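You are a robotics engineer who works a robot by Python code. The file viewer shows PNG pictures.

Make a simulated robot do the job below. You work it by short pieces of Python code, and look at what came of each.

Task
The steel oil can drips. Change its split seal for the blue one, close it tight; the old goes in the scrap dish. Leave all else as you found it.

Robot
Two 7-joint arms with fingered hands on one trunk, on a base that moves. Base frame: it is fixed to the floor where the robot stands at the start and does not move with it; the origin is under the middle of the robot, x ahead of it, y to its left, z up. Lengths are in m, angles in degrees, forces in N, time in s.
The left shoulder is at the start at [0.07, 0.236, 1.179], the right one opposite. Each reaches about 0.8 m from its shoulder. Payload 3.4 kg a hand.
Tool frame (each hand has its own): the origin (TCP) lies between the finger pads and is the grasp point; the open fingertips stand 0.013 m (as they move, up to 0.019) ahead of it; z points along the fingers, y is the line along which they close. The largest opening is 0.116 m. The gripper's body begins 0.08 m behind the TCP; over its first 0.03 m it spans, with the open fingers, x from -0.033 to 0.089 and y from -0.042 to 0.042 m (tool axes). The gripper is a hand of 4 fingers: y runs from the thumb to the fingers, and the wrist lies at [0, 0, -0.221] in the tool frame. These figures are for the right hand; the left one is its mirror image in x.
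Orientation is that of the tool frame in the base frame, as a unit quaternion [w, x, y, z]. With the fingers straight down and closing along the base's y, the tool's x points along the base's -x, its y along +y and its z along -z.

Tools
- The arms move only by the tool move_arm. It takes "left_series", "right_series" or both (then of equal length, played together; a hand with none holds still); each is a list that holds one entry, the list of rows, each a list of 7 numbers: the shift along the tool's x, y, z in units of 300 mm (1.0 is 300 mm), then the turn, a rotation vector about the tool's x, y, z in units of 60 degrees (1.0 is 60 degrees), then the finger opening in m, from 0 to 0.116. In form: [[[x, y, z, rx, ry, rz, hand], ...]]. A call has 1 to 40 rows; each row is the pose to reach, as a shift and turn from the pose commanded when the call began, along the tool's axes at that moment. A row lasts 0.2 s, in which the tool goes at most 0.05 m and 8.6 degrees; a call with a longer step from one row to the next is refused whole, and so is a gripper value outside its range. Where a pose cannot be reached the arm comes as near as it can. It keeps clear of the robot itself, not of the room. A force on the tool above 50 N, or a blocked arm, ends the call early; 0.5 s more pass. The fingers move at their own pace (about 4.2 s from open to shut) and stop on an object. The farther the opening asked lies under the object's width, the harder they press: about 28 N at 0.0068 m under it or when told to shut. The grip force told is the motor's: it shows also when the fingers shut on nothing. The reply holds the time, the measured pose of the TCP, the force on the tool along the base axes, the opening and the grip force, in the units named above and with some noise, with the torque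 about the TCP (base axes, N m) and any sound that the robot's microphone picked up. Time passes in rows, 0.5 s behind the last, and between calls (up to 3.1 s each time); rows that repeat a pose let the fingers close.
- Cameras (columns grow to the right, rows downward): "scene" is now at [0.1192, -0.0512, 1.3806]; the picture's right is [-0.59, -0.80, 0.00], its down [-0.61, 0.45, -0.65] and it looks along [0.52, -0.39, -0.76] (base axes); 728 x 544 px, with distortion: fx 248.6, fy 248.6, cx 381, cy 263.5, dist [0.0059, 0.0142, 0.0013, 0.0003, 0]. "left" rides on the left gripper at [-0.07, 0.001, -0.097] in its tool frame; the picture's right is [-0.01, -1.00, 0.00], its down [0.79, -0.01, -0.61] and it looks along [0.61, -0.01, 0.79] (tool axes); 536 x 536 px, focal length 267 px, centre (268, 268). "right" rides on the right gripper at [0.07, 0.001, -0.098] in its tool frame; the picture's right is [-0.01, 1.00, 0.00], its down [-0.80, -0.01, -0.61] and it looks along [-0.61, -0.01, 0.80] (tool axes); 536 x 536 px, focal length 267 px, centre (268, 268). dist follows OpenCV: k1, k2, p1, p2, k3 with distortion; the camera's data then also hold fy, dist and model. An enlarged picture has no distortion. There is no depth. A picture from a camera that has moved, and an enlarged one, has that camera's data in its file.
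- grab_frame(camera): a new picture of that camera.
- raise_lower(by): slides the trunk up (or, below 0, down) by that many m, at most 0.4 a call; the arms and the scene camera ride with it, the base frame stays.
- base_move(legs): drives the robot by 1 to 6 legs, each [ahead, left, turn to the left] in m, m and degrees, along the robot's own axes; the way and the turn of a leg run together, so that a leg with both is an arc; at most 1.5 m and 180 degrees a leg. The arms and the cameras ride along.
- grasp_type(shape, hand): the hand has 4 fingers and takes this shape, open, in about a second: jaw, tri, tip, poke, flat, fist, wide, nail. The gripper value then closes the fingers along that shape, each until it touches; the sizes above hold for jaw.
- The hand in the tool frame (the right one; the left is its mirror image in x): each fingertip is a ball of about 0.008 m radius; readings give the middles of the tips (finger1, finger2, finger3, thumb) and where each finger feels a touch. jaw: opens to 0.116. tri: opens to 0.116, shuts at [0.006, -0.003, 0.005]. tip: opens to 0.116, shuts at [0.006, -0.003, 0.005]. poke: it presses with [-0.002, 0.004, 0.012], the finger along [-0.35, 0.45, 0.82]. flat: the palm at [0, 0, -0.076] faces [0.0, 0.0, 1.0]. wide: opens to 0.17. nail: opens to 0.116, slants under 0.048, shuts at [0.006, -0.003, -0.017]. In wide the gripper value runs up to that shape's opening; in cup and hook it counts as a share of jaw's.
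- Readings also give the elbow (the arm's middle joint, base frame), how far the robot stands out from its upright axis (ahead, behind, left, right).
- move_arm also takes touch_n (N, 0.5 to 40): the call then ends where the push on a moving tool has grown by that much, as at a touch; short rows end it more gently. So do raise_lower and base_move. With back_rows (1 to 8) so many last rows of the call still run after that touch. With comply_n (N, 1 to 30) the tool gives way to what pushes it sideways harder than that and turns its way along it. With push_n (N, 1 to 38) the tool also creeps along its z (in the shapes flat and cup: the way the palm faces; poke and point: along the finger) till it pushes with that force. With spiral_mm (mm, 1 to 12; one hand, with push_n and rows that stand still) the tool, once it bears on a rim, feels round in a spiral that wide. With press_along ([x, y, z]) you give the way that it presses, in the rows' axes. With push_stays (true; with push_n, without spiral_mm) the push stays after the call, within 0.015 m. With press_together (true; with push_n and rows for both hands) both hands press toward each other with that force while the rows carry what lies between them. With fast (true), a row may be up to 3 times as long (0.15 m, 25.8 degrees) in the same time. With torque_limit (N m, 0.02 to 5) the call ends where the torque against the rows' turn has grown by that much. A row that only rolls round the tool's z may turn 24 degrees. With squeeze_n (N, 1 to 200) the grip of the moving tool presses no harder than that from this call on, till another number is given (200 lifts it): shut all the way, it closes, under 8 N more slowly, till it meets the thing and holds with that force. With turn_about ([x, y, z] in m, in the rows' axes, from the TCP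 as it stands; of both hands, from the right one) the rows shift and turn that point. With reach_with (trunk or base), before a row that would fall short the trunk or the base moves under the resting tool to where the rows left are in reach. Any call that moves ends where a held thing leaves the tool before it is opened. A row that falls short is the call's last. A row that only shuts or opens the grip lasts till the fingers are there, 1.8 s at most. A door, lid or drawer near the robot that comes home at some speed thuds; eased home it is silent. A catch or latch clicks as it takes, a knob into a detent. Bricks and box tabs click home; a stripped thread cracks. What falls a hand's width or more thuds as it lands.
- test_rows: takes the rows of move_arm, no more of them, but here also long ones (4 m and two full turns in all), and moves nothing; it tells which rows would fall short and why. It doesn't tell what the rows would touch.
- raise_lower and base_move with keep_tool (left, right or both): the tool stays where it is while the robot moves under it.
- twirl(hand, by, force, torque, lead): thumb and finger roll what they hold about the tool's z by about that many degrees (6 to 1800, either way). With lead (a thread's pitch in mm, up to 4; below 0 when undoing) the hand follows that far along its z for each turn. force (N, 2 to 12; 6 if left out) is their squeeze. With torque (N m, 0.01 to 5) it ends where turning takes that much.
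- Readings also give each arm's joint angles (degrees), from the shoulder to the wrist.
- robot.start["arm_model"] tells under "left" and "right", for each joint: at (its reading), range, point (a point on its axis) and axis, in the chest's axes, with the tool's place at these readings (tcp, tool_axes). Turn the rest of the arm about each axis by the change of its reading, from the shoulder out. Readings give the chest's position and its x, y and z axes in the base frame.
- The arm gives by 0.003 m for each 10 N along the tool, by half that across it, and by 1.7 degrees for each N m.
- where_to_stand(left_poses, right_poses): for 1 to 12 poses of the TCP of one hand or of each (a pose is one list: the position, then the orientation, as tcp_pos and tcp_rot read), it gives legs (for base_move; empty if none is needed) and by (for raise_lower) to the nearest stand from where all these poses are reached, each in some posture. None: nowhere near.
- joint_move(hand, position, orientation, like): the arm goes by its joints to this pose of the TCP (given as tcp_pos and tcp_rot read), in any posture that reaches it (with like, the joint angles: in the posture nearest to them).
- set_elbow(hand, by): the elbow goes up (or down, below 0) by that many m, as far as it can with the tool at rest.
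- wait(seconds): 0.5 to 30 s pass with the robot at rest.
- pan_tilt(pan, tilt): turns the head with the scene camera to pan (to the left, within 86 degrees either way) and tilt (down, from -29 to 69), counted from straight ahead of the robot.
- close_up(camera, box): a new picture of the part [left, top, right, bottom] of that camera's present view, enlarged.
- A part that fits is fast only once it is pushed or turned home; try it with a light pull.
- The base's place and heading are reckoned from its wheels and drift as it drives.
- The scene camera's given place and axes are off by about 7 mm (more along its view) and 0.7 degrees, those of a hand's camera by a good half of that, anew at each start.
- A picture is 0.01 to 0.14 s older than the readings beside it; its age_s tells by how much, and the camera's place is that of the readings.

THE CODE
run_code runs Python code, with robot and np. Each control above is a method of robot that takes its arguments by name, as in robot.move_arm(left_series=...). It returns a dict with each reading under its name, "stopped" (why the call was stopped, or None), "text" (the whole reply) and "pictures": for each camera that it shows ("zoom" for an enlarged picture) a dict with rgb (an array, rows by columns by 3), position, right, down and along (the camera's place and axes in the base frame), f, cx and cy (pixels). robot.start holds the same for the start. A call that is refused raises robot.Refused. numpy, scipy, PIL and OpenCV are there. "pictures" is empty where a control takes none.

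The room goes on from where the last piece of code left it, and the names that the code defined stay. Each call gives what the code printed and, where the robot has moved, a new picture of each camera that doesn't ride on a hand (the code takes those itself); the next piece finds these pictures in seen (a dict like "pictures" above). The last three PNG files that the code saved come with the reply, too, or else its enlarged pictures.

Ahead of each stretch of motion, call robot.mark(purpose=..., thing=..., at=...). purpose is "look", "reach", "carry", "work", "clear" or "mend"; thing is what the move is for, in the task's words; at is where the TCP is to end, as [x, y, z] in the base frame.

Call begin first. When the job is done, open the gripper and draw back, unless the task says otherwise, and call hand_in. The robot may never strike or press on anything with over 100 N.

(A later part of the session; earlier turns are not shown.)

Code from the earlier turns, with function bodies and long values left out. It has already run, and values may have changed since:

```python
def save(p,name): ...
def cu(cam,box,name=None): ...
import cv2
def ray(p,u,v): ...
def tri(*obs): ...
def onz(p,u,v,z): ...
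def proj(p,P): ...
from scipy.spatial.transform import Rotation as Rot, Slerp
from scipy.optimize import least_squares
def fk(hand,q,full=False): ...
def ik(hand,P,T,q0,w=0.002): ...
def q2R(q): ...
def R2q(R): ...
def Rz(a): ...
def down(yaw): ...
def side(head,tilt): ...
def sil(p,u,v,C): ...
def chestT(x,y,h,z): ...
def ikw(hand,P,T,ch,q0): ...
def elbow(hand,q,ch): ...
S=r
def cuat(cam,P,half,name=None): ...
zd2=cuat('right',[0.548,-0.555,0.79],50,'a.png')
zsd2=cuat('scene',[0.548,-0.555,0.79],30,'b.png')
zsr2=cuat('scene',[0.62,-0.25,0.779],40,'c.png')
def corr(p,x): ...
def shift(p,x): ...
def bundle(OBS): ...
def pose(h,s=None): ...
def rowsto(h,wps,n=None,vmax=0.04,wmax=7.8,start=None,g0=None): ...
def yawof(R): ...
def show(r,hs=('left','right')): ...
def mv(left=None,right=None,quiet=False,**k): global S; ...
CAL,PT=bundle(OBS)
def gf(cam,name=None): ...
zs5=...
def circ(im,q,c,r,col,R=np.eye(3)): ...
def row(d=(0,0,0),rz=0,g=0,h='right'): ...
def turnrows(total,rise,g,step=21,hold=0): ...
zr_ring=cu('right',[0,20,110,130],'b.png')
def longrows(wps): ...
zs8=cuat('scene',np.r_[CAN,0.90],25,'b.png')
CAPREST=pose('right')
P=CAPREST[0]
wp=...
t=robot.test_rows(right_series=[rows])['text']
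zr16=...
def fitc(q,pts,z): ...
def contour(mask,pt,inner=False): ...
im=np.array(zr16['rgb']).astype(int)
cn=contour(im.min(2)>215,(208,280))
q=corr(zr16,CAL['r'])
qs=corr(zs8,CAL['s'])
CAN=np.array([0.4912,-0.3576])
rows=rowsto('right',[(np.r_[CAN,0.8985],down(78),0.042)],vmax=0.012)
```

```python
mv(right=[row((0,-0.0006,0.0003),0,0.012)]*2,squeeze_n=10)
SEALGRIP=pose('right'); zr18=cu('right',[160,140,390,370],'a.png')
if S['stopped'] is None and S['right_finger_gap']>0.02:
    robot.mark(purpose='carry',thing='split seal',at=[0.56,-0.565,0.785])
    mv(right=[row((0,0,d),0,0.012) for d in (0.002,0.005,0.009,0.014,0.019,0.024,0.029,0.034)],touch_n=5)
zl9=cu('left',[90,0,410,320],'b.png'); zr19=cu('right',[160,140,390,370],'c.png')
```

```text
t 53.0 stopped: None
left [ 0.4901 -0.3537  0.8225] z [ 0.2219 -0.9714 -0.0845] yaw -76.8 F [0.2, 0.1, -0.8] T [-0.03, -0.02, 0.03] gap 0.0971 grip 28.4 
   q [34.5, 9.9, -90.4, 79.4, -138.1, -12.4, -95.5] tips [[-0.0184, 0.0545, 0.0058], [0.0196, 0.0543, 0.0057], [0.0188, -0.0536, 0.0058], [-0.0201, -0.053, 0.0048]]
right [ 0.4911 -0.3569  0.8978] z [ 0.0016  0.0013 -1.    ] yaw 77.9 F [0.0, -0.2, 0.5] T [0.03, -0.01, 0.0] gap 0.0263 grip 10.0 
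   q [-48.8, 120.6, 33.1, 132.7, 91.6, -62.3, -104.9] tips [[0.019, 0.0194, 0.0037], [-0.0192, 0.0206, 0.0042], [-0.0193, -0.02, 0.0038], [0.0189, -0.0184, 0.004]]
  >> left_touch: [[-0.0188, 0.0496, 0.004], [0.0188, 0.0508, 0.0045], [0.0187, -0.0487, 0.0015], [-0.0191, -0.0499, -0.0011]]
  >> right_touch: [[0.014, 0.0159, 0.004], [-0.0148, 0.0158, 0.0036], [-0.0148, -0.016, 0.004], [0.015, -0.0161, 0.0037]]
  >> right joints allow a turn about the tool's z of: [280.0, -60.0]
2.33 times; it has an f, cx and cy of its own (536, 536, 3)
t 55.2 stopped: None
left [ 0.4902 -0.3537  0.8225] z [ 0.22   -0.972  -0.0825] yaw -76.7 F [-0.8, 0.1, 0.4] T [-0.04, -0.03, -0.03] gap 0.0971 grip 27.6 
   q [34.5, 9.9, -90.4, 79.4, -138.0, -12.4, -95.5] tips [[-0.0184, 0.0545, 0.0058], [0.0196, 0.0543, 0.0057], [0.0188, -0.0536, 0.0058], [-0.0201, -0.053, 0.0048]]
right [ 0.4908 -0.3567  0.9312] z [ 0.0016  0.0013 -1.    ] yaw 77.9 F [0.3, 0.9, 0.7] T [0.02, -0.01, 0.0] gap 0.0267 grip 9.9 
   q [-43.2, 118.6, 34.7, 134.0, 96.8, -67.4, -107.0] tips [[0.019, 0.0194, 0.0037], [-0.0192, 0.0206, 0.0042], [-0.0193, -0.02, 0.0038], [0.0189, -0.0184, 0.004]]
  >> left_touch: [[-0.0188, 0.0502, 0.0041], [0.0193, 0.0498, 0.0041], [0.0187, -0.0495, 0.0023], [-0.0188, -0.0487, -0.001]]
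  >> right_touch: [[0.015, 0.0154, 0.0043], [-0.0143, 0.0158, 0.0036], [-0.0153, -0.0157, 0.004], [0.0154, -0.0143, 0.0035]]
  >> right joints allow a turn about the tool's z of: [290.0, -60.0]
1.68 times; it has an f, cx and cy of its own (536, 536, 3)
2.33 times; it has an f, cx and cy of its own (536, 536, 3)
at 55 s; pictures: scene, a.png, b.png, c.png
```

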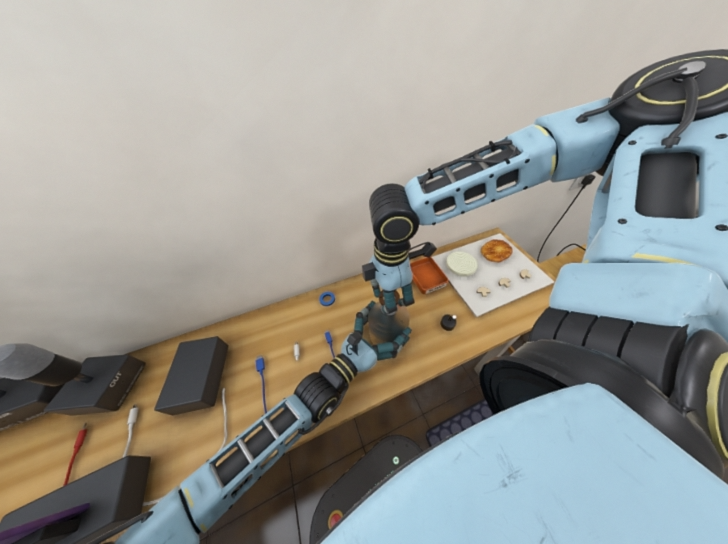

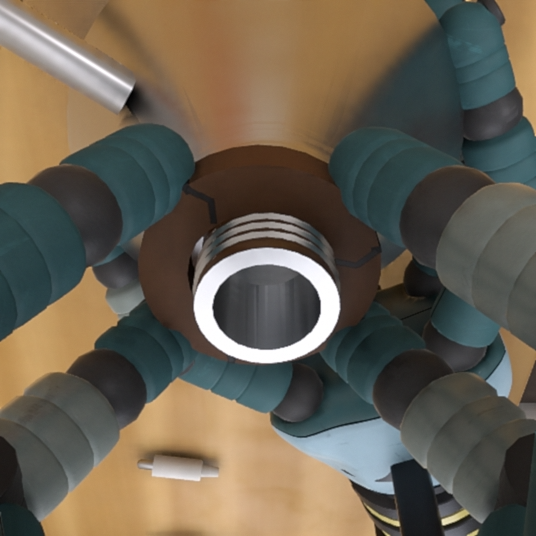

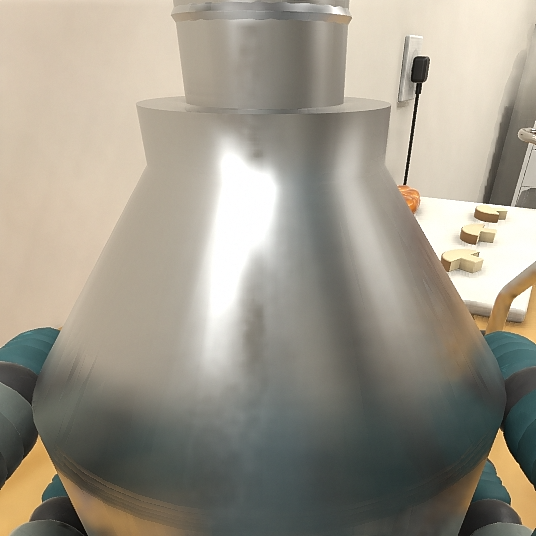

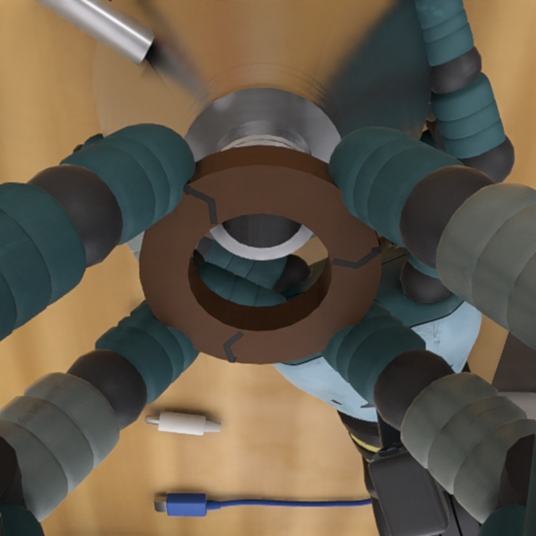

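```python
qs=corr(zsd2,CAL['s']); qr=corr(zd2,CAL['r'])
cs=[tri((qs,*a),(qr,*b)) for a,b in [((187,176),(370,474)),((398,110),(89,433)),((556,322),(116,124)),((330,406),(432,186))]]
for c in cs: print(c)
DISH=np.mean([c[0] for c in cs],0); print(DISH)
ZT=0.7615
w=[onz(qs,0,180,ZT),onz(qs,520,2,ZT),onz(qr,0,473,ZT),onz(qr,340,535,ZT),onz(corr(zsr2,CAL['s']),0,208,ZT),onz(corr(zsr2,CAL['s']),600,1,ZT)]
n=np.array([np.cos(np.radians(-12.7)),np.sin(np.radians(-12.7)),0])
print([round(float(x@n),3) for x in w],DISH@n,PT['ring']@n)
q=corr(zr_ring,CAL['r'])
for z in (0.767,0.7695,0.772): print(z,fitc(q,[(0,113),(100,175),(180,270),(222,380),(200,440),(130,464),(60,445),(0,405)],z),onz(corr(zsr2,CAL['s']),370.5,172,z))
```

```text
(array([ 0.6217, -0.5332,  0.7947]), [0.0016, 0.0016])
(array([ 0.6061, -0.6181,  0.7899]), [0.0009, 0.0009])
(array([ 0.5082, -0.5974,  0.7841]), [0.0001, 0.0001])
(array([ 0.5267, -0.5131,  0.7859]), [0.0005, 0.0005])
[ 0.5657 -0.5655  0.7886]
[0.776, 0.776, 0.774, 0.777, 0.776, 0.777] 0.6761442685839291 0.7240357481805041
0.767 (array([ 0.6798, -0.2772,  0.022 ]), 0.00047239388410242467) [ 0.6812 -0.2771  0.767 ]
0.7695 (array([ 0.6784, -0.2786,  0.0218]), 0.00046730126802299875) [ 0.6795 -0.2767  0.7695]
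0.772 (array([ 0.6769, -0.2799,  0.0216]), 0.0004622073355766753) [ 0.6778 -0.2763  0.772 ]
at 55 s; pictures: none, as the robot has not moved
```

```python
D=np.array([0.563,-0.566])
wp=[([0.53,-0.47,0.932],down(78),0.012),(np.r_[D,0.87],down(78),0.012),(np.r_[D,0.815],down(78),0.012)]
rows=rowsto('right',wp,g0=0.012,vmax=0.033)
t=robot.test_rows(right_series=[rows])['text']; print(t,len(rows))
zh=cuat('scene',np.r_[CAN,1.08],85,'c.png'); Ph=pose('right')
if t.startswith('every'):
    mv(right=rows); print(S['right_elbow'])
    pr20=gf('right','a.png'); zs11=cuat('scene',np.r_[D,0.9],70,'b.png')
```

```text
every row is in reach
right fingertips at the last pose, as now bent (base frame): [[0.541, -0.581, 0.813], [0.549, -0.544, 0.813], [0.588, -0.553, 0.813], [0.579, -0.589, 0.813]] 11
3.19 times; it has an f, cx and cy of its own (543, 728, 3)
t 58.0 stopped: None
left [ 0.4902 -0.3537  0.8225] z [ 0.22   -0.972  -0.0825] yaw -76.7 F [0.0, 0.4, -0.1] T [-0.02, -0.01, -0.03] gap 0.0971 grip 27.9 
   q [34.5, 9.9, -90.5, 79.4, -138.1, -12.5, -95.5] tips [[-0.0184, 0.0545, 0.0058], [0.0196, 0.0543, 0.0057], [0.0188, -0.0536, 0.0058], [-0.0201, -0.053, 0.0048]]
right [ 0.5639 -0.5666  0.8156] z [ 0.0016  0.0013 -1.    ] yaw 77.9 F [-0.2, -0.2, -0.7] T [0.0, -0.01, -0.04] gap 0.0263 grip 10.6 
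   q [-57.4, 111.3, 22.8, 94.9, 100.3, -53.2, -151.9] tips [[0.019, 0.0194, 0.0037], [-0.0192, 0.0206, 0.0042], [-0.0193, -0.02, 0.0038], [0.0189, -0.0184, 0.004]]
  >> left_touch: [[-0.0195, 0.0502, 0.0044], [0.0195, 0.05, 0.0043], [0.0189, -0.0489, 0.0024], [-0.0195, -0.0487, -0.0007]]
  >> right_touch: [[0.015, 0.0157, 0.004], [-0.015, 0.0163, 0.0041], [-0.0156, -0.0167, 0.004], [0.0151, -0.0159, 0.004]]
  >> right joints allow a turn about the tool's z of: [350.0, -20.0]
[0.3154, -0.6054, 1.215]
3.88 times; it has an f, cx and cy of its own (543, 728, 3)
at 58 s; pictures: scene, c.png, a.png, b.png
```

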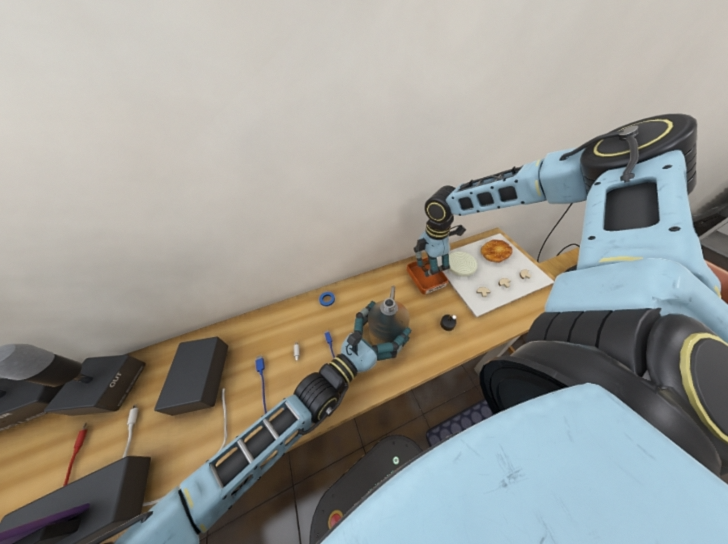

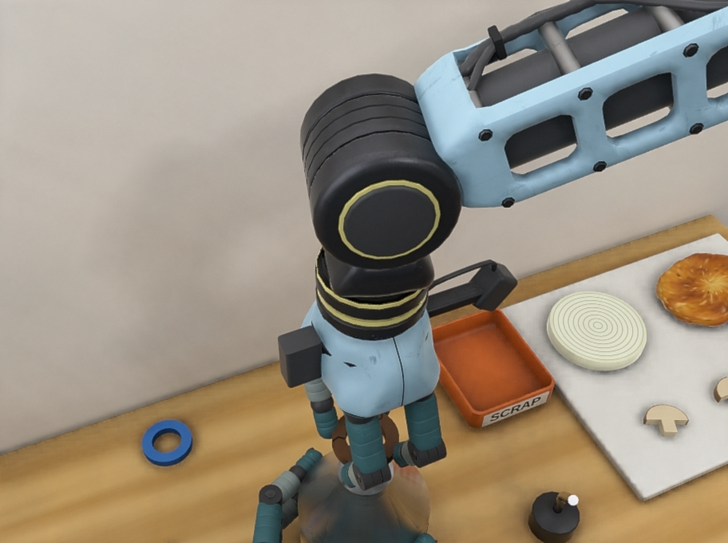

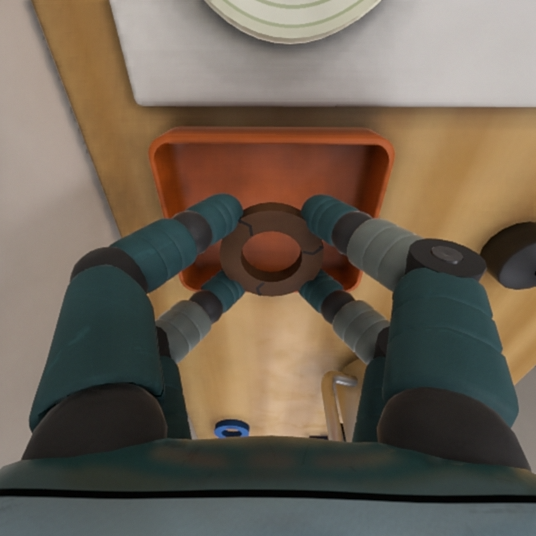

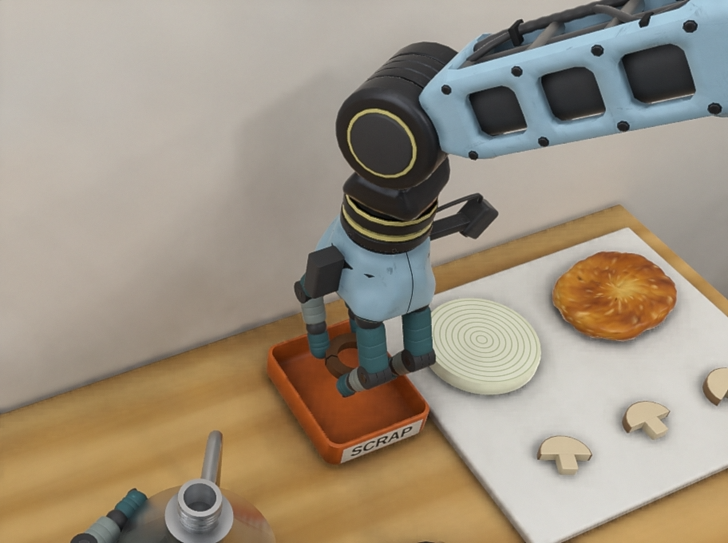

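```python
q=corr(pr20,CAL['r']); print([onz(q,u,v,0.787) for u,v in [(153,143),(391,145),(184,287),(360,289)]])
rows=[row((0,0,-d),0,0.012) for d in (0.005,0.010,0.015,0.02,0.025,0.029,0.032,0.034)]
mv(right=rows,touch_n=3)
robot.mark(purpose='clear',thing='split seal',at=[0.564,-0.566,0.86])
mv(right=[[0,0,0,0,0,0,0.036]])
pr21=gf('right','a.png'); zs12=cuat('scene',np.r_[D,0.85],40,'b.png'); Ph2=pose('right')
# measure the box on the hand and the wrist
q=corr(zh,CAL['s']); print([sil(q,u,v,Ph[0][:2]) for u,v in [(279,338),(284,385),(301,135),(316,265),(305,325)]])
```

```text
[array([ 0.6068, -0.6189,  0.787 ]), array([ 0.5054, -0.5957,  0.787 ]), array([ 0.6274, -0.5375,  0.787 ]), array([ 0.5197, -0.5129,  0.787 ])]
t 60.2 stopped: None
left [ 0.4902 -0.3537  0.8225] z [ 0.22   -0.972  -0.0825] yaw -76.7 F [-0.8, 0.1, -0.5] T [-0.01, -0.05, 0.0] gap 0.0971 grip 28.0 
   q [34.5, 9.9, -90.5, 79.4, -138.1, -12.4, -95.5] tips [[-0.0184, 0.0545, 0.0058], [0.0196, 0.0543, 0.0057], [0.0188, -0.0536, 0.0058], [-0.0201, -0.053, 0.0048]]
right [ 0.5638 -0.5667  0.783 ] z [ 0.0016  0.0013 -1.    ] yaw 77.9 F [0.9, -0.6, -0.1] T [-0.01, -0.02, -0.05] gap 0.0261 grip 10.3 
   q [-63.6, 116.4, 21.1, 91.3, 104.4, -45.7, -153.1] tips [[0.019, 0.0194, 0.0037], [-0.0192, 0.0206, 0.0042], [-0.0193, -0.02, 0.0038], [0.019, -0.0197, 0.0044]]
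  >> left_touch: [[-0.0187, 0.05, 0.0033], [0.0194, 0.0503, 0.0036], [0.0185, -0.0493, 0.0015], [-0.0191, -0.0493, -0.0008]]
  >> right_touch: [[0.0153, 0.0163, 0.0039], [-0.0152, 0.0157, 0.0035], [-0.0151, -0.0159, 0.0039], [0.0149, -0.0163, 0.004]]
  >> right joints allow a turn about the tool's z of: [360.0, -20.0]
t 61.5 stopped: None
left [ 0.4902 -0.3537  0.8225] z [ 0.22   -0.972  -0.0825] yaw -76.7 F [-0.8, -0.4, -0.4] T [-0.03, -0.04, 0.04] gap 0.0971 grip 28.1 
   q [34.5, 9.9, -90.5, 79.4, -138.1, -12.4, -95.5] tips [[-0.0184, 0.0545, 0.0058], [0.0196, 0.0543, 0.0057], [0.0188, -0.0536, 0.0058], [-0.0201, -0.053, 0.0048]]
right [ 0.5638 -0.5667  0.7831] z [ 0.0016  0.0013 -1.    ] yaw 77.9 F [0.1, 0.5, -0.1] T [-0.02, 0.0, -0.02] gap 0.0365 grip 0.1 
   q [-63.6, 116.4, 21.1, 91.3, 104.4, -45.7, -153.1] tips [[0.0187, 0.0259, 0.004], [-0.0189, 0.0251, 0.0038], [-0.0184, -0.0258, 0.004], [0.0189, -0.0245, 0.0042]]
  >> left_mean force: [-0.23, 0.4, -0.03]
  >> left_touch: [[-0.0189, 0.0501, 0.0038], [0.0197, 0.0509, 0.0037], [0.0194, -0.0492, 0.0025], [-0.0191, -0.049, -0.0004]]
  >> right_mean force: [-0.22, -0.13, 0.08]
  >> right joints allow a turn about the tool's z of: [360.0, -20.0]
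6.78 times; it has an f, cx and cy of its own (543, 728, 3)
[(0.0514, 1.0452), (0.0512, 1.0013), (0.0334, 1.1776), (0.029, 1.0974), (0.0364, 1.052)]
at 62 s; pictures: scene, a.png, b.png
```

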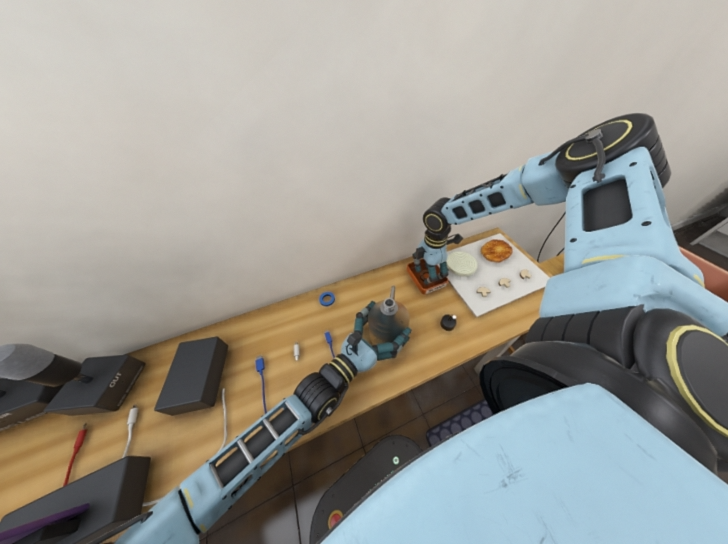

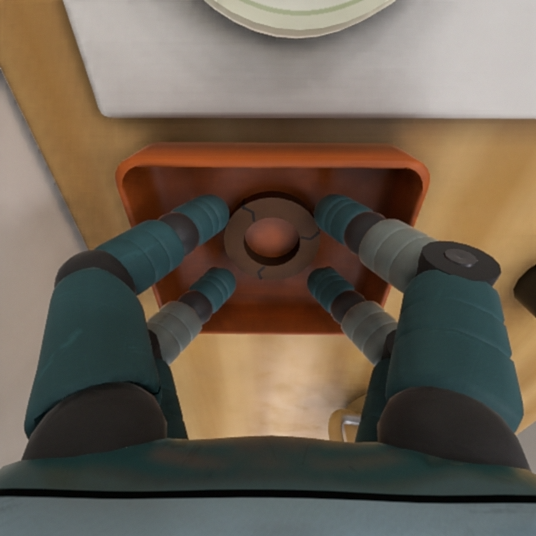

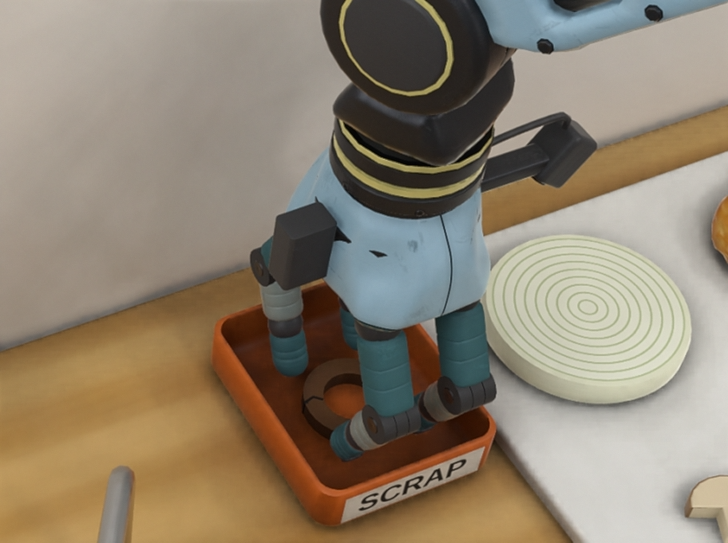

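```python
RING=np.array([0.679,-0.2775]); YW=-12.7
end=[([0.645,-0.28,0.92],down(YW),0.05),(np.r_[RING,0.85],down(YW),0.05),(np.r_[RING,0.775],down(YW),0.05)]
for name,mid in dict(direct=[([0.564,-0.567,0.86],down(78),0.04),([0.59,-0.46,0.92],down(40),0.05)],
    via1=[([0.564,-0.567,0.83],down(78),0.04),([0.48,-0.53,0.89],down(50),0.05),([0.55,-0.42,0.93],down(10),0.05)],
    via2=[([0.564,-0.567,0.83],down(78),0.04),([0.44,-0.53,0.87],down(50),0.05),([0.58,-0.47,0.87],down(10),0.05),([0.62,-0.38,0.90],down(0),0.05)]).items():
    print(name,robot.test_rows(right_series=[longrows(mid+end)])['text'].split('\n')[0])
ch=(np.array(S['chest position']),np.array(S['chest axes']).T)
qc=S['right_joint angles']
q1,e=ikw('right',[0.55,-0.56,0.90],down(60),ch,qc); print(q1,e)
for seed in ([68,10,-83,70,70,-77,-50],[30,20,-50,70,50,-90,-40]):
    q2,e=ik('right',ch[1].T@(np.array([0.63,-0.275,0.92])-ch[0]),ch[1].T@down(YW),np.array(seed,float),w=0.00002); print(q2,e)
    for s in np.linspace(0,1,9):
        P,T=fk('right',q1+(q2-q1)*s); print('  ',(ch[0]+ch[1]@P).round(3),T[:,2].round(2))
```

```text
direct right hand would fall short: row 3, 4, 5 (row 3: joint 1, 2 at its end (1 is at the shoulder); short by 0.011 m and 3.0 degrees; another posture of the arm reaches the last pose; with reach_with the robot looks for a place from which the rows are in reach)
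via1 right hand would fall short: row 4, 5, 6 (row 4: joint 1, 2 at its end (1 is at the shoulder); short by 0.01 m and 1.0 degrees; another posture of the arm reaches the last pose; with reach_with the robot looks for a place from which the rows are in reach)
via2 every row is in reach
[ -27.2556  105.8844    7.9132  104.2727   99.5014  -67.3003 -132.6645] 8.640656370079409e-05
[ 89.9348  40.2395 -96.0802  96.3066  89.2322 -83.9238 -21.1169] 3.130919106115597e-09
   [ 0.55 -0.56  0.9 ] [ 0. -0. -1.]
   [ 0.535 -0.57   0.886] [ 0.01  0.08 -1.  ]
   [ 0.533 -0.549  0.866] [ 0.02  0.19 -0.98]
   [ 0.543 -0.504  0.85 ] [ 0.01  0.29 -0.96]
   [ 0.562 -0.444  0.844] [-0.02  0.36 -0.93]
   [ 0.581 -0.381  0.852] [-0.06  0.37 -0.93]
   [ 0.598 -0.327  0.869] [-0.09  0.32 -0.94]
   [ 0.613 -0.29   0.892] [-0.07  0.19 -0.98]
   [ 0.63  -0.275  0.92 ] [ 0. -0. -1.]
[  62.0343   35.5596  -60.3532   96.3139   68.3639 -103.9254  -25.0624] 1.4411820953969358e-06
   [ 0.55 -0.56  0.9 ] [ 0. -0. -1.]
   [ 0.534 -0.575  0.888] [-0.    0.04 -1.  ]
   [ 0.527 -0.566  0.869] [-0.02  0.11 -0.99]
   [ 0.532 -0.536  0.851] [-0.04  0.17 -0.98]
   [ 0.547 -0.49   0.841] [-0.06  0.22 -0.97]
   [ 0.568 -0.436  0.842] [-0.09  0.24 -0.97]
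   [ 0.591 -0.379  0.857] [-0.1   0.2  -0.97]
   [ 0.612 -0.324  0.884] [-0.07  0.12 -0.99]
   [ 0.63  -0.275  0.92 ] [ 0. -0. -1.]
at 62 s; pictures: scene
```

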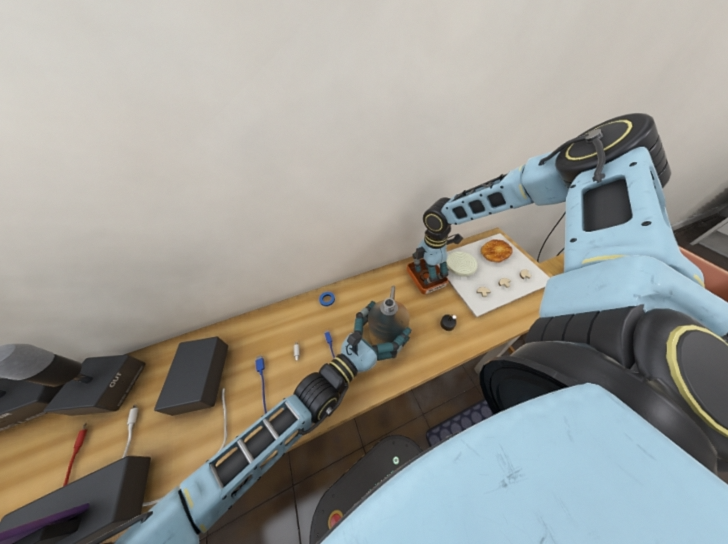

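```python
cands={}
for x,y,z in [(0.54,-0.57,0.85),(0.52,-0.56,0.85),(0.50,-0.555,0.85),(0.48,-0.55,0.85),(0.46,-0.55,0.86),(0.56,-0.60,0.85)]:
    wp=[([0.562,-0.567,0.815],down(78),0.038),([x,y,z],down(60),0.045),([0.59,-0.48,0.90],down(20),0.05),([0.63,-0.37,0.91],down(-5),0.05),([0.655,-0.272,0.87],down(YW),0.05)]
    rows=rowsto('right',wp+[(np.r_[RING,0.775],down(YW),0.05)],vmax=0.03)
    print(x,y,z,len(rows),robot.test_rows(right_series=[rows])['text'].split('\n')[0][:150]); cands[x]=wp
```

```text
0.54 -0.57 0.85 22 right hand would fall short: row 16, 17, 18, 19, 20, 21, 22 (row 16: joint 1, 2 at its end (1 is at the shoulder); short by 0.005 m and 0.0 degrees; a
0.52 -0.56 0.85 22 right hand would fall short: row 16, 17, 18, 19, 20, 21, 22 (row 16: joint 1, 2 at its end (1 is at the shoulder); short by 0.005 m and 0.0 degrees; a
0.5 -0.555 0.85 22 right hand would fall short: row 16, 17, 18, 19, 20, 21, 22 (row 16: joint 1, 2 at its end (1 is at the shoulder); short by 0.005 m and 0.0 degrees; a
0.48 -0.55 0.85 25 right hand would fall short: row 19, 20, 21, 22, 23, 24, 25 (row 19: joint 1, 2 at its end (1 is at the shoulder); short by 0.021 m and 1.0 degrees; a
0.46 -0.55 0.86 25 right hand would fall short: row 19, 20, 21, 22, 23, 24, 25 (row 19: joint 1, 2 at its end (1 is at the shoulder); short by 0.016 m and 1.0 degrees; a
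0.56 -0.6 0.85 22 right hand would fall short: row 16, 17, 18, 19, 20, 21, 22 (row 16: joint 1, 2 at its end (1 is at the shoulder); short by 0.005 m and 0.0 degrees; a
at 62 s; pictures: scene
```

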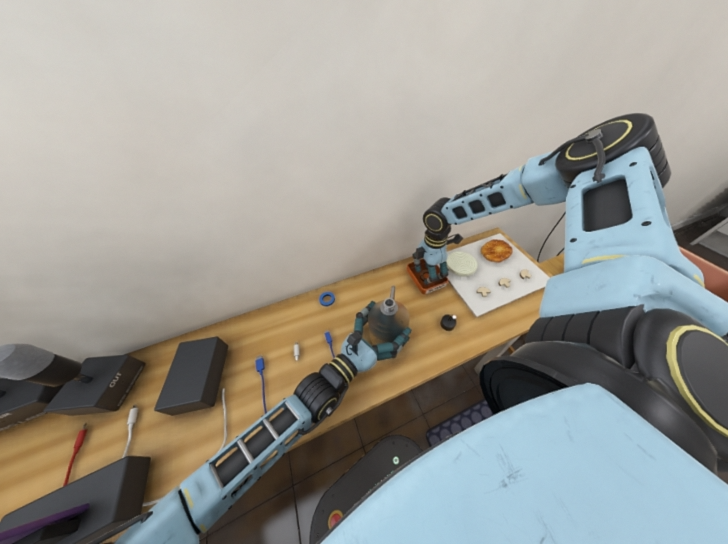

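```python
robot.mark(purpose='clear',thing='split seal',at=[0.54,-0.53,0.97])
rows=rowsto('right',[([0.563,-0.567,0.83],down(78),0.038),([0.54,-0.53,0.97],down(30),0.05)],vmax=0.035)
mv(right=rows)
ch=(np.array(S['chest position']),np.array(S['chest axes']).T)
q1=np.array(S['right_joint angles'])
for z in (0.94,0.97):
  for seed in ([68,10,-83,70,70,-77,-50],[50,20,-60,70,50,-90,-40]):
    q2,e=ik('right',ch[1].T@(np.array([0.635,-0.285,z])-ch[0]),ch[1].T@down(YW),np.array(seed,float),w=0.00002); print(q2,e)
    for s in np.linspace(0,1,7):
        P,T=fk('right',q1+(q2-q1)*s); print('  ',(ch[0]+ch[1]@P).round(3),T[:,2].round(2))
zso=cu('scene',[555,155,615,200],'a.png'); zlo=cu('left',[310,5,390,85],'b.png'); zs13=cuat('scene',np.r_[D,0.78],30,'c.png')
```

```text
t 63.8 stopped: None
left [ 0.49   -0.3538  0.8225] z [ 0.2219 -0.9714 -0.0845] yaw -76.8 F [-0.8, 1.4, 0.5] T [-0.09, -0.06, -0.01] gap 0.0979 grip 27.9 
   q [34.6, 9.9, -90.5, 79.3, -138.1, -12.5, -95.4] tips [[-0.0184, 0.0545, 0.0058], [0.0196, 0.0543, 0.0057], [0.0188, -0.0536, 0.0058], [-0.0196, -0.0544, 0.0063]]
right [ 0.5396 -0.5282  0.9703] z [ 0.0005 -0.0019 -1.    ] yaw 30.1 F [-0.6, 0.0, -0.2] T [-0.03, -0.03, 0.03] gap 0.0499 grip 0.0 
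   q [-11.5, 102.9, 7.0, 112.3, 99.7, -80.8, -96.4] tips [[0.0194, 0.0327, 0.0038], [-0.0193, 0.0324, 0.0041], [-0.0196, -0.0326, 0.0033], [0.019, -0.033, 0.0038]]
  >> left_touch: [[-0.0192, 0.0499, 0.003], [0.019, 0.0498, 0.0044], [0.0192, -0.0484, 0.0019], [-0.0194, -0.0487, -0.0013]]
  >> right joints allow a turn about the tool's z of: [290.0, -70.0]
[ 92.9928  41.2449 -96.5659  95.6158  91.7723 -85.2283 -23.0608] 3.490038145031791e-09
   [ 0.539 -0.527  0.97 ] [ 0.01 -0.01 -1.  ]
   [ 0.537 -0.525  0.943] [ 0.02  0.14 -0.99]
   [ 0.55  -0.485  0.916] [ 0.01  0.27 -0.96]
   [ 0.573 -0.421  0.903] [-0.02  0.35 -0.93]
   [ 0.594 -0.354  0.905] [-0.07  0.34 -0.94]
   [ 0.613 -0.304  0.918] [-0.07  0.22 -0.97]
   [ 0.635 -0.285  0.94 ] [ 0. -0. -1.]
[ 76.5913  40.3934 -75.6075  95.6192  80.3382 -96.5075 -23.8358] 1.1795763015931755e-06
   [ 0.539 -0.527  0.97 ] [ 0.01 -0.01 -1.  ]
   [ 0.536 -0.533  0.945] [ 0.01  0.1  -0.99]
   [ 0.546 -0.505  0.918] [-0.    0.2  -0.98]
   [ 0.567 -0.453  0.902] [-0.03  0.27 -0.96]
   [ 0.592 -0.39   0.901] [-0.06  0.26 -0.96]
   [ 0.614 -0.33   0.915] [-0.06  0.17 -0.98]
   [ 0.635 -0.285  0.94 ] [ 0. -0. -1.]
[ 97.8611  41.1765 -97.6148  95.6372  95.6261 -87.0387 -23.3078] 4.167155749916808e-09
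   [ 0.539 -0.527  0.97 ] [ 0.01 -0.01 -1.  ]
   [ 0.538 -0.523  0.947] [ 0.02  0.15 -0.99]
   [ 0.552 -0.481  0.924] [ 0.02  0.29 -0.96]
   [ 0.576 -0.416  0.917] [-0.02  0.37 -0.93]
   [ 0.597 -0.349  0.926] [-0.07  0.36 -0.93]
   [ 0.614 -0.3    0.943] [-0.07  0.23 -0.97]
   [ 0.635 -0.285  0.97 ] [ 0. -0. -1.]
[ 81.175   40.5043 -76.3027  95.6403  84.0211 -98.5256 -23.3416] 1.3530989495296234e-06
   [ 0.539 -0.527  0.97 ] [ 0.01 -0.01 -1.  ]
   [ 0.537 -0.531  0.949] [ 0.01  0.11 -0.99]
   [ 0.548 -0.501  0.927] [ 0.    0.22 -0.98]
   [ 0.57  -0.448  0.916] [-0.03  0.29 -0.96]
   [ 0.594 -0.385  0.921] [-0.06  0.28 -0.96]
   [ 0.616 -0.327  0.94 ] [-0.06  0.18 -0.98]
   [ 0.635 -0.285  0.97 ] [ 0. -0. -1.]
12.07 times; it has an f, cx and cy of its own (543, 728, 3)
6.70 times; it has an f, cx and cy of its own (536, 536, 3)
9.05 times; it has an f, cx and cy of its own (543, 728, 3)
at 64 s; pictures: scene, a.png, b.png, c.png
```

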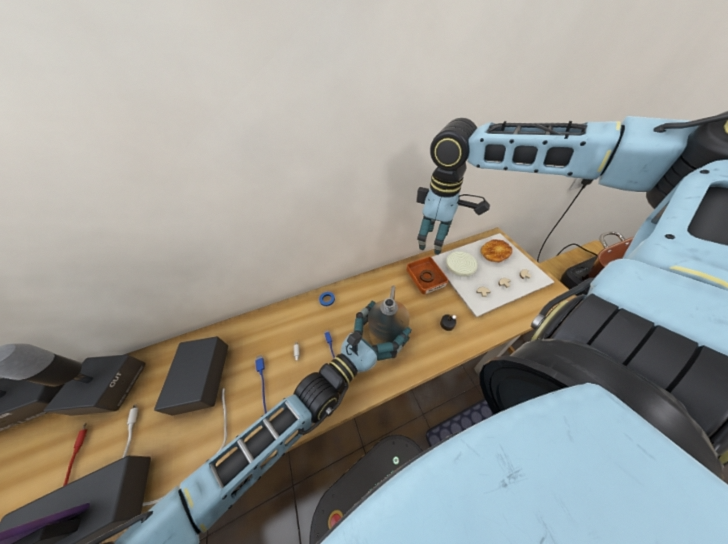

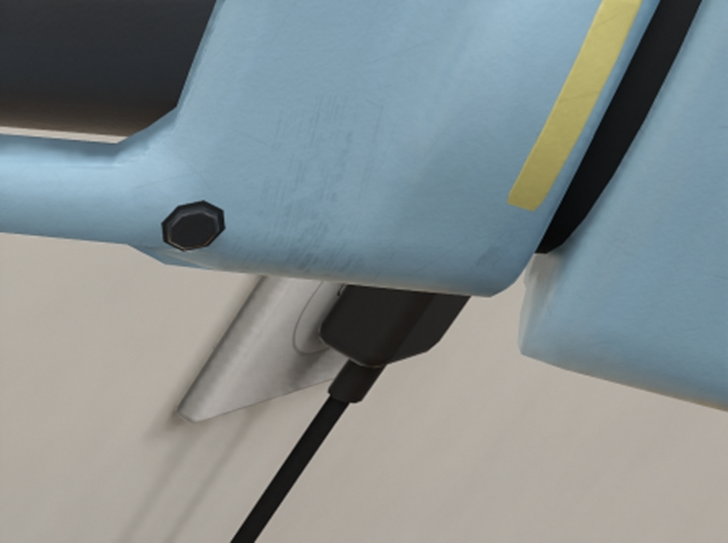

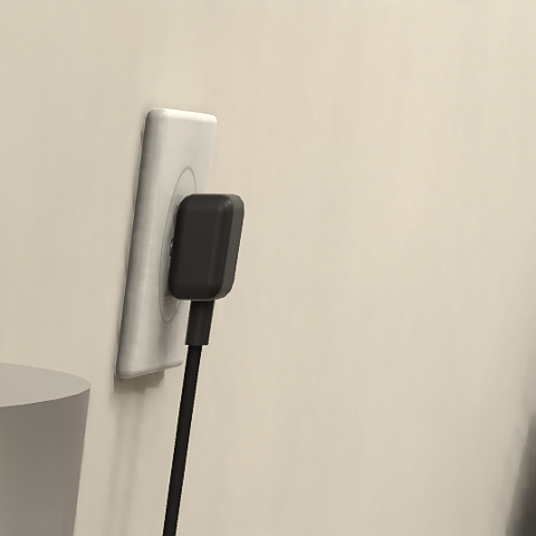

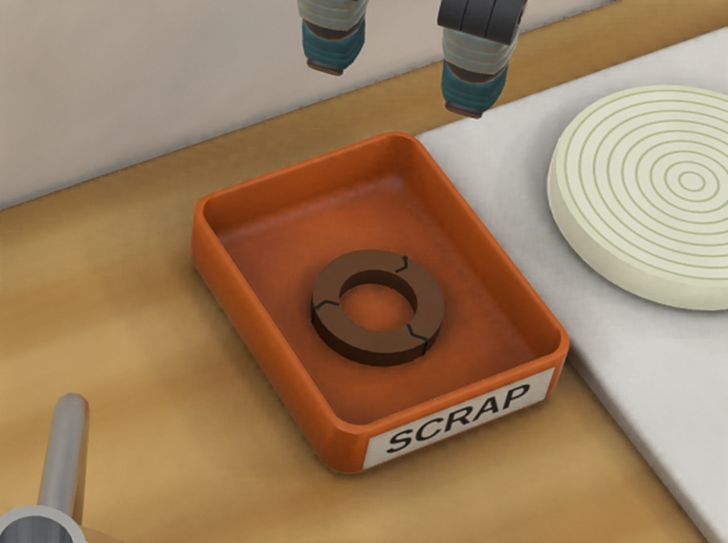

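```python
X=tri((corr(zso,CAL['s']),178,411),(corr(zlo,CAL['l']),115,376)); print(X,X[0]@n)
robot.mark(purpose='reach',thing='blue seal',at=[0.679,-0.2775,0.775])
S=robot.joint_move(hand='right',position=[0.64,-0.28,0.97],orientation=R2q(down(YW)),like=[85,39,-82,94,86,-95,-24]); show(S); print(S['right_elbow'],S['chest position'])
pr22=gf('right','a.png'); zr22=cuat('right',np.r_[RING,0.77],50,'b.png')
```

```text
(array([ 0.5177, -1.2624,  0.8287]), [0.0035, 0.0035]) 0.7825385905050042
t 66.7 stopped: None
left [ 0.4902 -0.3538  0.8225] z [ 0.22   -0.972  -0.0825] yaw -76.7 F [-2.0, 0.1, 0.2] T [-0.06, -0.07, 0.02] gap 0.098 grip 28.0 
   q [34.3, 9.8, -90.2, 79.3, -138.8, -12.3, -95.0] tips [[-0.0184, 0.0545, 0.0058], [0.0196, 0.0543, 0.0057], [0.0188, -0.0536, 0.0058], [-0.0196, -0.0544, 0.0063]]
right [ 0.6398 -0.2802  0.9698] z [-0.0018  0.0022 -1.    ] yaw -12.7 F [0.9, 0.5, 0.2] T [-0.03, 0.0, -0.01] gap 0.0497 grip 0.0 
   q [83.3, 39.6, -79.0, 94.5, 85.3, -97.0, -23.0] tips [[0.0194, 0.0327, 0.0038], [-0.0193, 0.0324, 0.0041], [-0.0196, -0.0326, 0.0033], [0.019, -0.033, 0.0038]]
  >> left_touch: [[-0.0192, 0.0501, 0.0041], [0.0193, 0.0502, 0.0042], [0.0186, -0.0489, 0.0023], [-0.0187, -0.0489, -0.0011]]
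[0.4393, -0.5076, 1.1596] [0.1425, -0.1202, 1.1794]
5.36 times; it has an f, cx and cy of its own (536, 536, 3)
at 67 s; pictures: scene, a.png, b.png
```

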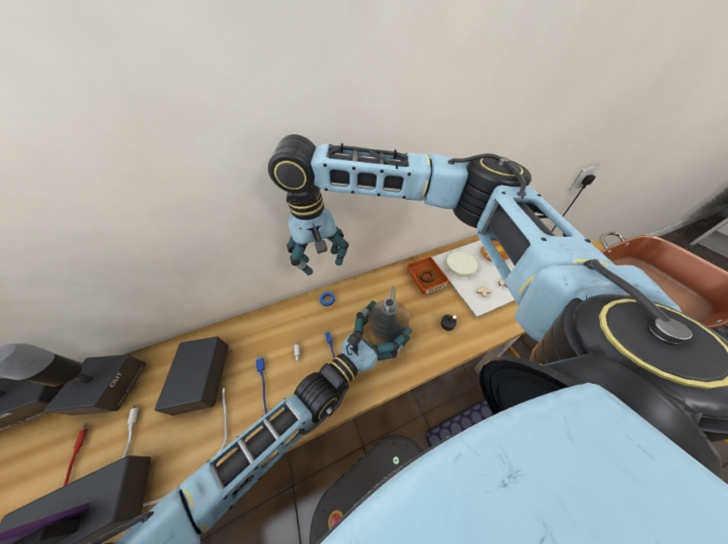

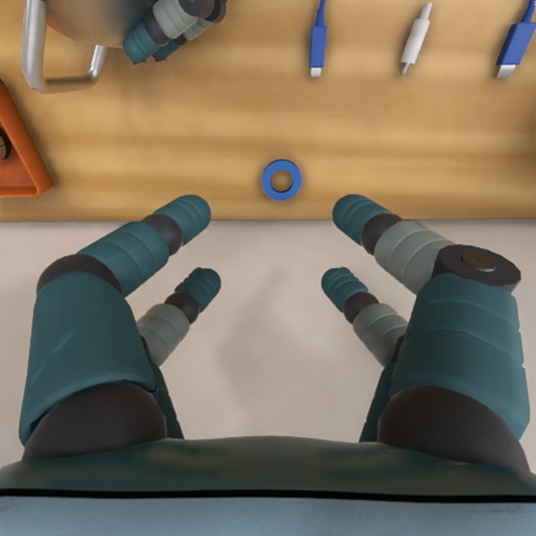

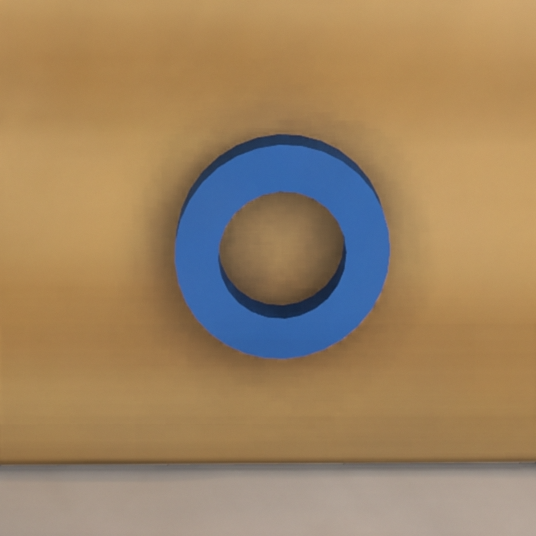

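```python
def intool(p,PR):
    P,R=PR; q=dict(p); q['position']=R.T@(p['position']-P)
    for k in('right','down','along'): q[k]=R.T@p[k]
    return q
P5=(np.array([0.4906,-0.3564,0.915]),down(-177.9))
print(tri((intool(corr(zs5,CAL['s']),P5),496,185),(intool(corr(zs12,CAL['s']),Ph2),275,218),(intool(corr(zh,CAL['s']),Ph),279,338)))
def bluefit(p,z,pt,cal='r'):
    im=np.array(p['rgb']).astype(int); ref=im[pt[1],pt[0]]
    m=(im[...,2]>0.75*ref[2])&(im[...,2]>im[...,0]+45)
    q=corr(p,CAL[cal]); return fitc(q,contour(m,pt),z),fitc(q,contour(m,pt,True),z)
for z in (0.768,0.770,0.772): print(z,bluefit(zr22,z,(197,250)))
q=corr(zr22,CAL['r']); a,b=onz(q,0,464,ZT),onz(q,535,461,ZT); print(a@n,b@n)
```

```text
(array([-0.0512, -0.007 , -0.1255]), [0.0023, 0.0013, 0.0011])
0.768 ((array([ 0.6783, -0.2784,  0.0225]), 6.83453152555494e-05), (array([ 0.6784, -0.2784,  0.0135]), 7.055357260244442e-05))
0.77 ((array([ 0.6776, -0.2783,  0.0223]), 6.788788307672825e-05), (array([ 0.6777, -0.2783,  0.0135]), 7.008136071308604e-05))
0.772 ((array([ 0.6769, -0.2782,  0.0222]), 6.743045126291912e-05), (array([ 0.677 , -0.2782,  0.0134]), 6.960914912586078e-05))
0.7741822789957534 0.7743518483221433
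at 67 s; pictures: none, as the robot has not moved
```

```python
RING=np.array([0.678,-0.2783])
lat=np.array([-n[1],n[0],0])
def lean(deg): return Rot.from_rotvec(-lat*np.radians(deg)).as_matrix()@down(YW)
print(lean(1)[:,2]@n)
rows=rowsto('right',[(np.r_[RING-n[:2]*0.009,0.80],lean(0.8),0.042)],vmax=0.033)
t=robot.test_rows(right_series=[rows])['text']; print(t,len(rows))
if t.startswith('every'):
    mv(right=rows); print(S['right_elbow'],S['chest position'])
    pr23=gf('right','a.png'); zr23=cuat('right',np.r_[RING,0.77],80,'b.png')
```

```text
0.01745240643728351
every row is in reach
right fingertips at the last pose, as now bent (base frame): [[0.658, -0.24, 0.796], [0.695, -0.249, 0.796], [0.681, -0.313, 0.797], [0.644, -0.304, 0.796]] 6
t 68.6 stopped: None
left [ 0.4902 -0.3537  0.8226] z [ 0.2219 -0.9714 -0.0845] yaw -76.8 F [-1.7, -0.9, 0.3] T [-0.05, -0.07, -0.03] gap 0.098 grip 27.7 
   q [34.3, 9.8, -90.2, 79.3, -138.9, -12.4, -95.0] tips [[-0.0184, 0.0545, 0.0058], [0.0196, 0.0543, 0.0057], [0.0188, -0.0536, 0.0058], [-0.0196, -0.0544, 0.0063]]
right [ 0.6684 -0.2757  0.7999] z [ 0.0115 -0.0053 -0.9999] yaw -12.7 F [0.9, -0.4, -1.0] T [0.0, 0.01, 0.01] gap 0.0426 grip 0.0 
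   q [70.2, 31.4, -88.6, 77.4, 74.4, -77.4, -29.6] tips [[0.0189, 0.029, 0.0052], [-0.0187, 0.0286, 0.005], [-0.0195, -0.0294, 0.004], [0.02, -0.029, 0.0041]]
  >> left_touch: [[-0.0188, 0.0493, 0.0047], [0.0192, 0.0495, 0.0042], [0.0189, -0.0496, 0.0024], [-0.0191, -0.049, -0.0009]]
  >> right joints allow a turn about the tool's z of: [240.0, -140.0]
[0.4449, -0.473, 1.0954] [0.1426, -0.1201, 1.1796]
3.35 times; it has an f, cx and cy of its own (536, 536, 3)
at 69 s; pictures: scene, a.png, b.png
```

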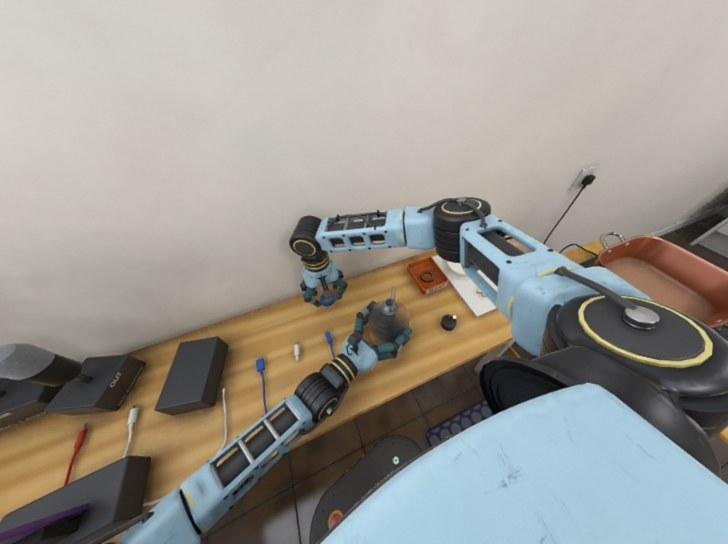

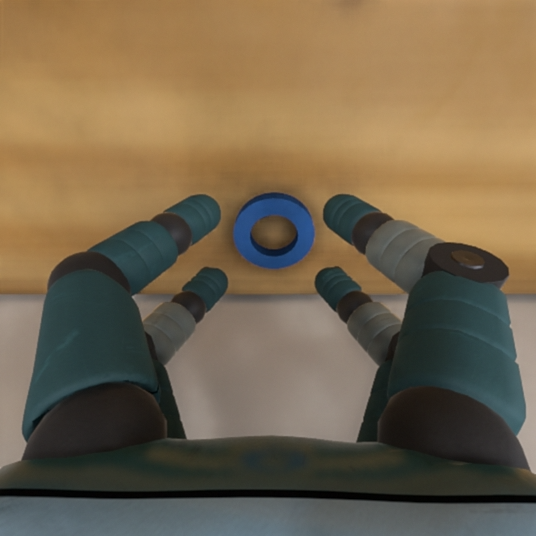

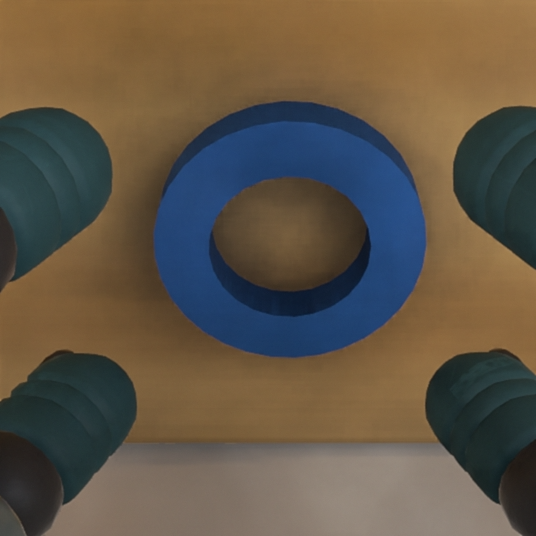

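```python
for z in (0.767,0.769,0.771): print(z,bluefit(zr23,z,(180,240)))
# where the old seal's top sat in the tool frame, by the same camera model
qq=intool(corr(zr18,CAL['r']),SEALGRIP)
for z in (-0.002,0,0.002): print(z,fitc(qq,[(140,265),(381,262),(261,364),(261,166)],z))
```

```text
0.767 ((array([ 0.6779, -0.2772,  0.0225]), 0.00016066432749225232), (array([ 0.6781, -0.2773,  0.0136]), 8.051158978931059e-05))
0.769 ((array([ 0.6767, -0.2769,  0.0221]), 0.00015812647866360398), (array([ 0.6769, -0.277 ,  0.0134]), 7.925304917518277e-05))
0.771 ((array([ 0.6755, -0.2767,  0.0218]), 0.00015558901243034072), (array([ 0.6757, -0.2768,  0.0132]), 7.799452063967688e-05))
-0.002 (array([ 0.0014, -0.0016,  0.0225]), 2.4047692243366645e-05)
0 (array([-0.    , -0.0016,  0.023 ]), 2.455105420602047e-05)
0.002 (array([-0.0014, -0.0016,  0.0234]), 2.50544158152501e-05)
at 69 s; pictures: none, as the robot has not moved
```

```python
P,R=pose('right'); T=np.r_[0.6777,-0.2772,0]+lat*0.0007-n*0.0003; d=T-P
rows=[row((d[0]*k,d[1]*k,-z),0,0.042) for k,z in [(0.25,0.003),(0.5,0.007),(0.75,0.011),(0.95,0.015),(1,0.018),(1,0.021)]+[(1,z) for z in np.arange(0.022,0.0305,0.0008)]]
mv(right=rows,touch_n=2.5)
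zr24=cu('right',[160,140,390,370],'a.png'); zs24=cuat('scene',np.r_[RING,0.79],30,'b.png')
```

```text
t 72.2 stopped: stopped in row 16 (right hand): the force on the tool changed by as much as was asked; the commanded pose now lies on the row's line, as far along as the tool got
left [ 0.4902 -0.3537  0.8225] z [ 0.2219 -0.9714 -0.0845] yaw -76.8 F [-0.5, -0.5, -1.2] T [-0.06, -0.07, -0.03] gap 0.098 grip 28.1 
   q [34.3, 9.8, -90.2, 79.3, -138.9, -12.3, -95.0] tips [[-0.0184, 0.0545, 0.0058], [0.0196, 0.0543, 0.0057], [0.0188, -0.0536, 0.0058], [-0.0196, -0.0544, 0.0063]]
right [ 0.6787 -0.2761  0.7754] z [ 0.0137 -0.0035 -0.9999] yaw -12.7 F [0.2, 0.2, -0.5] T [0.05, 0.0, 0.01] gap 0.0424 grip 0.0 
   q [67.9, 28.1, -88.8, 70.4, 73.5, -74.6, -32.7] tips [[0.0191, 0.0283, 0.0036], [-0.0187, 0.0286, 0.005], [-0.0195, -0.0294, 0.004], [0.02, -0.029, 0.0041]]
  >> left_touch: [[-0.019, 0.0502, 0.004], [0.0186, 0.0499, 0.0037], [0.0193, -0.049, 0.0019], [-0.0189, -0.0487, -0.001]]
  >> right joints allow a turn about the tool's z of: [210.0, -140.0]
  >> stopped in row 16 (right hand): the force on the tool changed by as much as was asked; the commanded pose now lies on the row's line, as far along as the tool got
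2.33 times; it has an f, cx and cy of its own (536, 536, 3)
9.05 times; it has an f, cx and cy of its own (543, 728, 3)
at 72 s; pictures: scene, a.png, b.png
```

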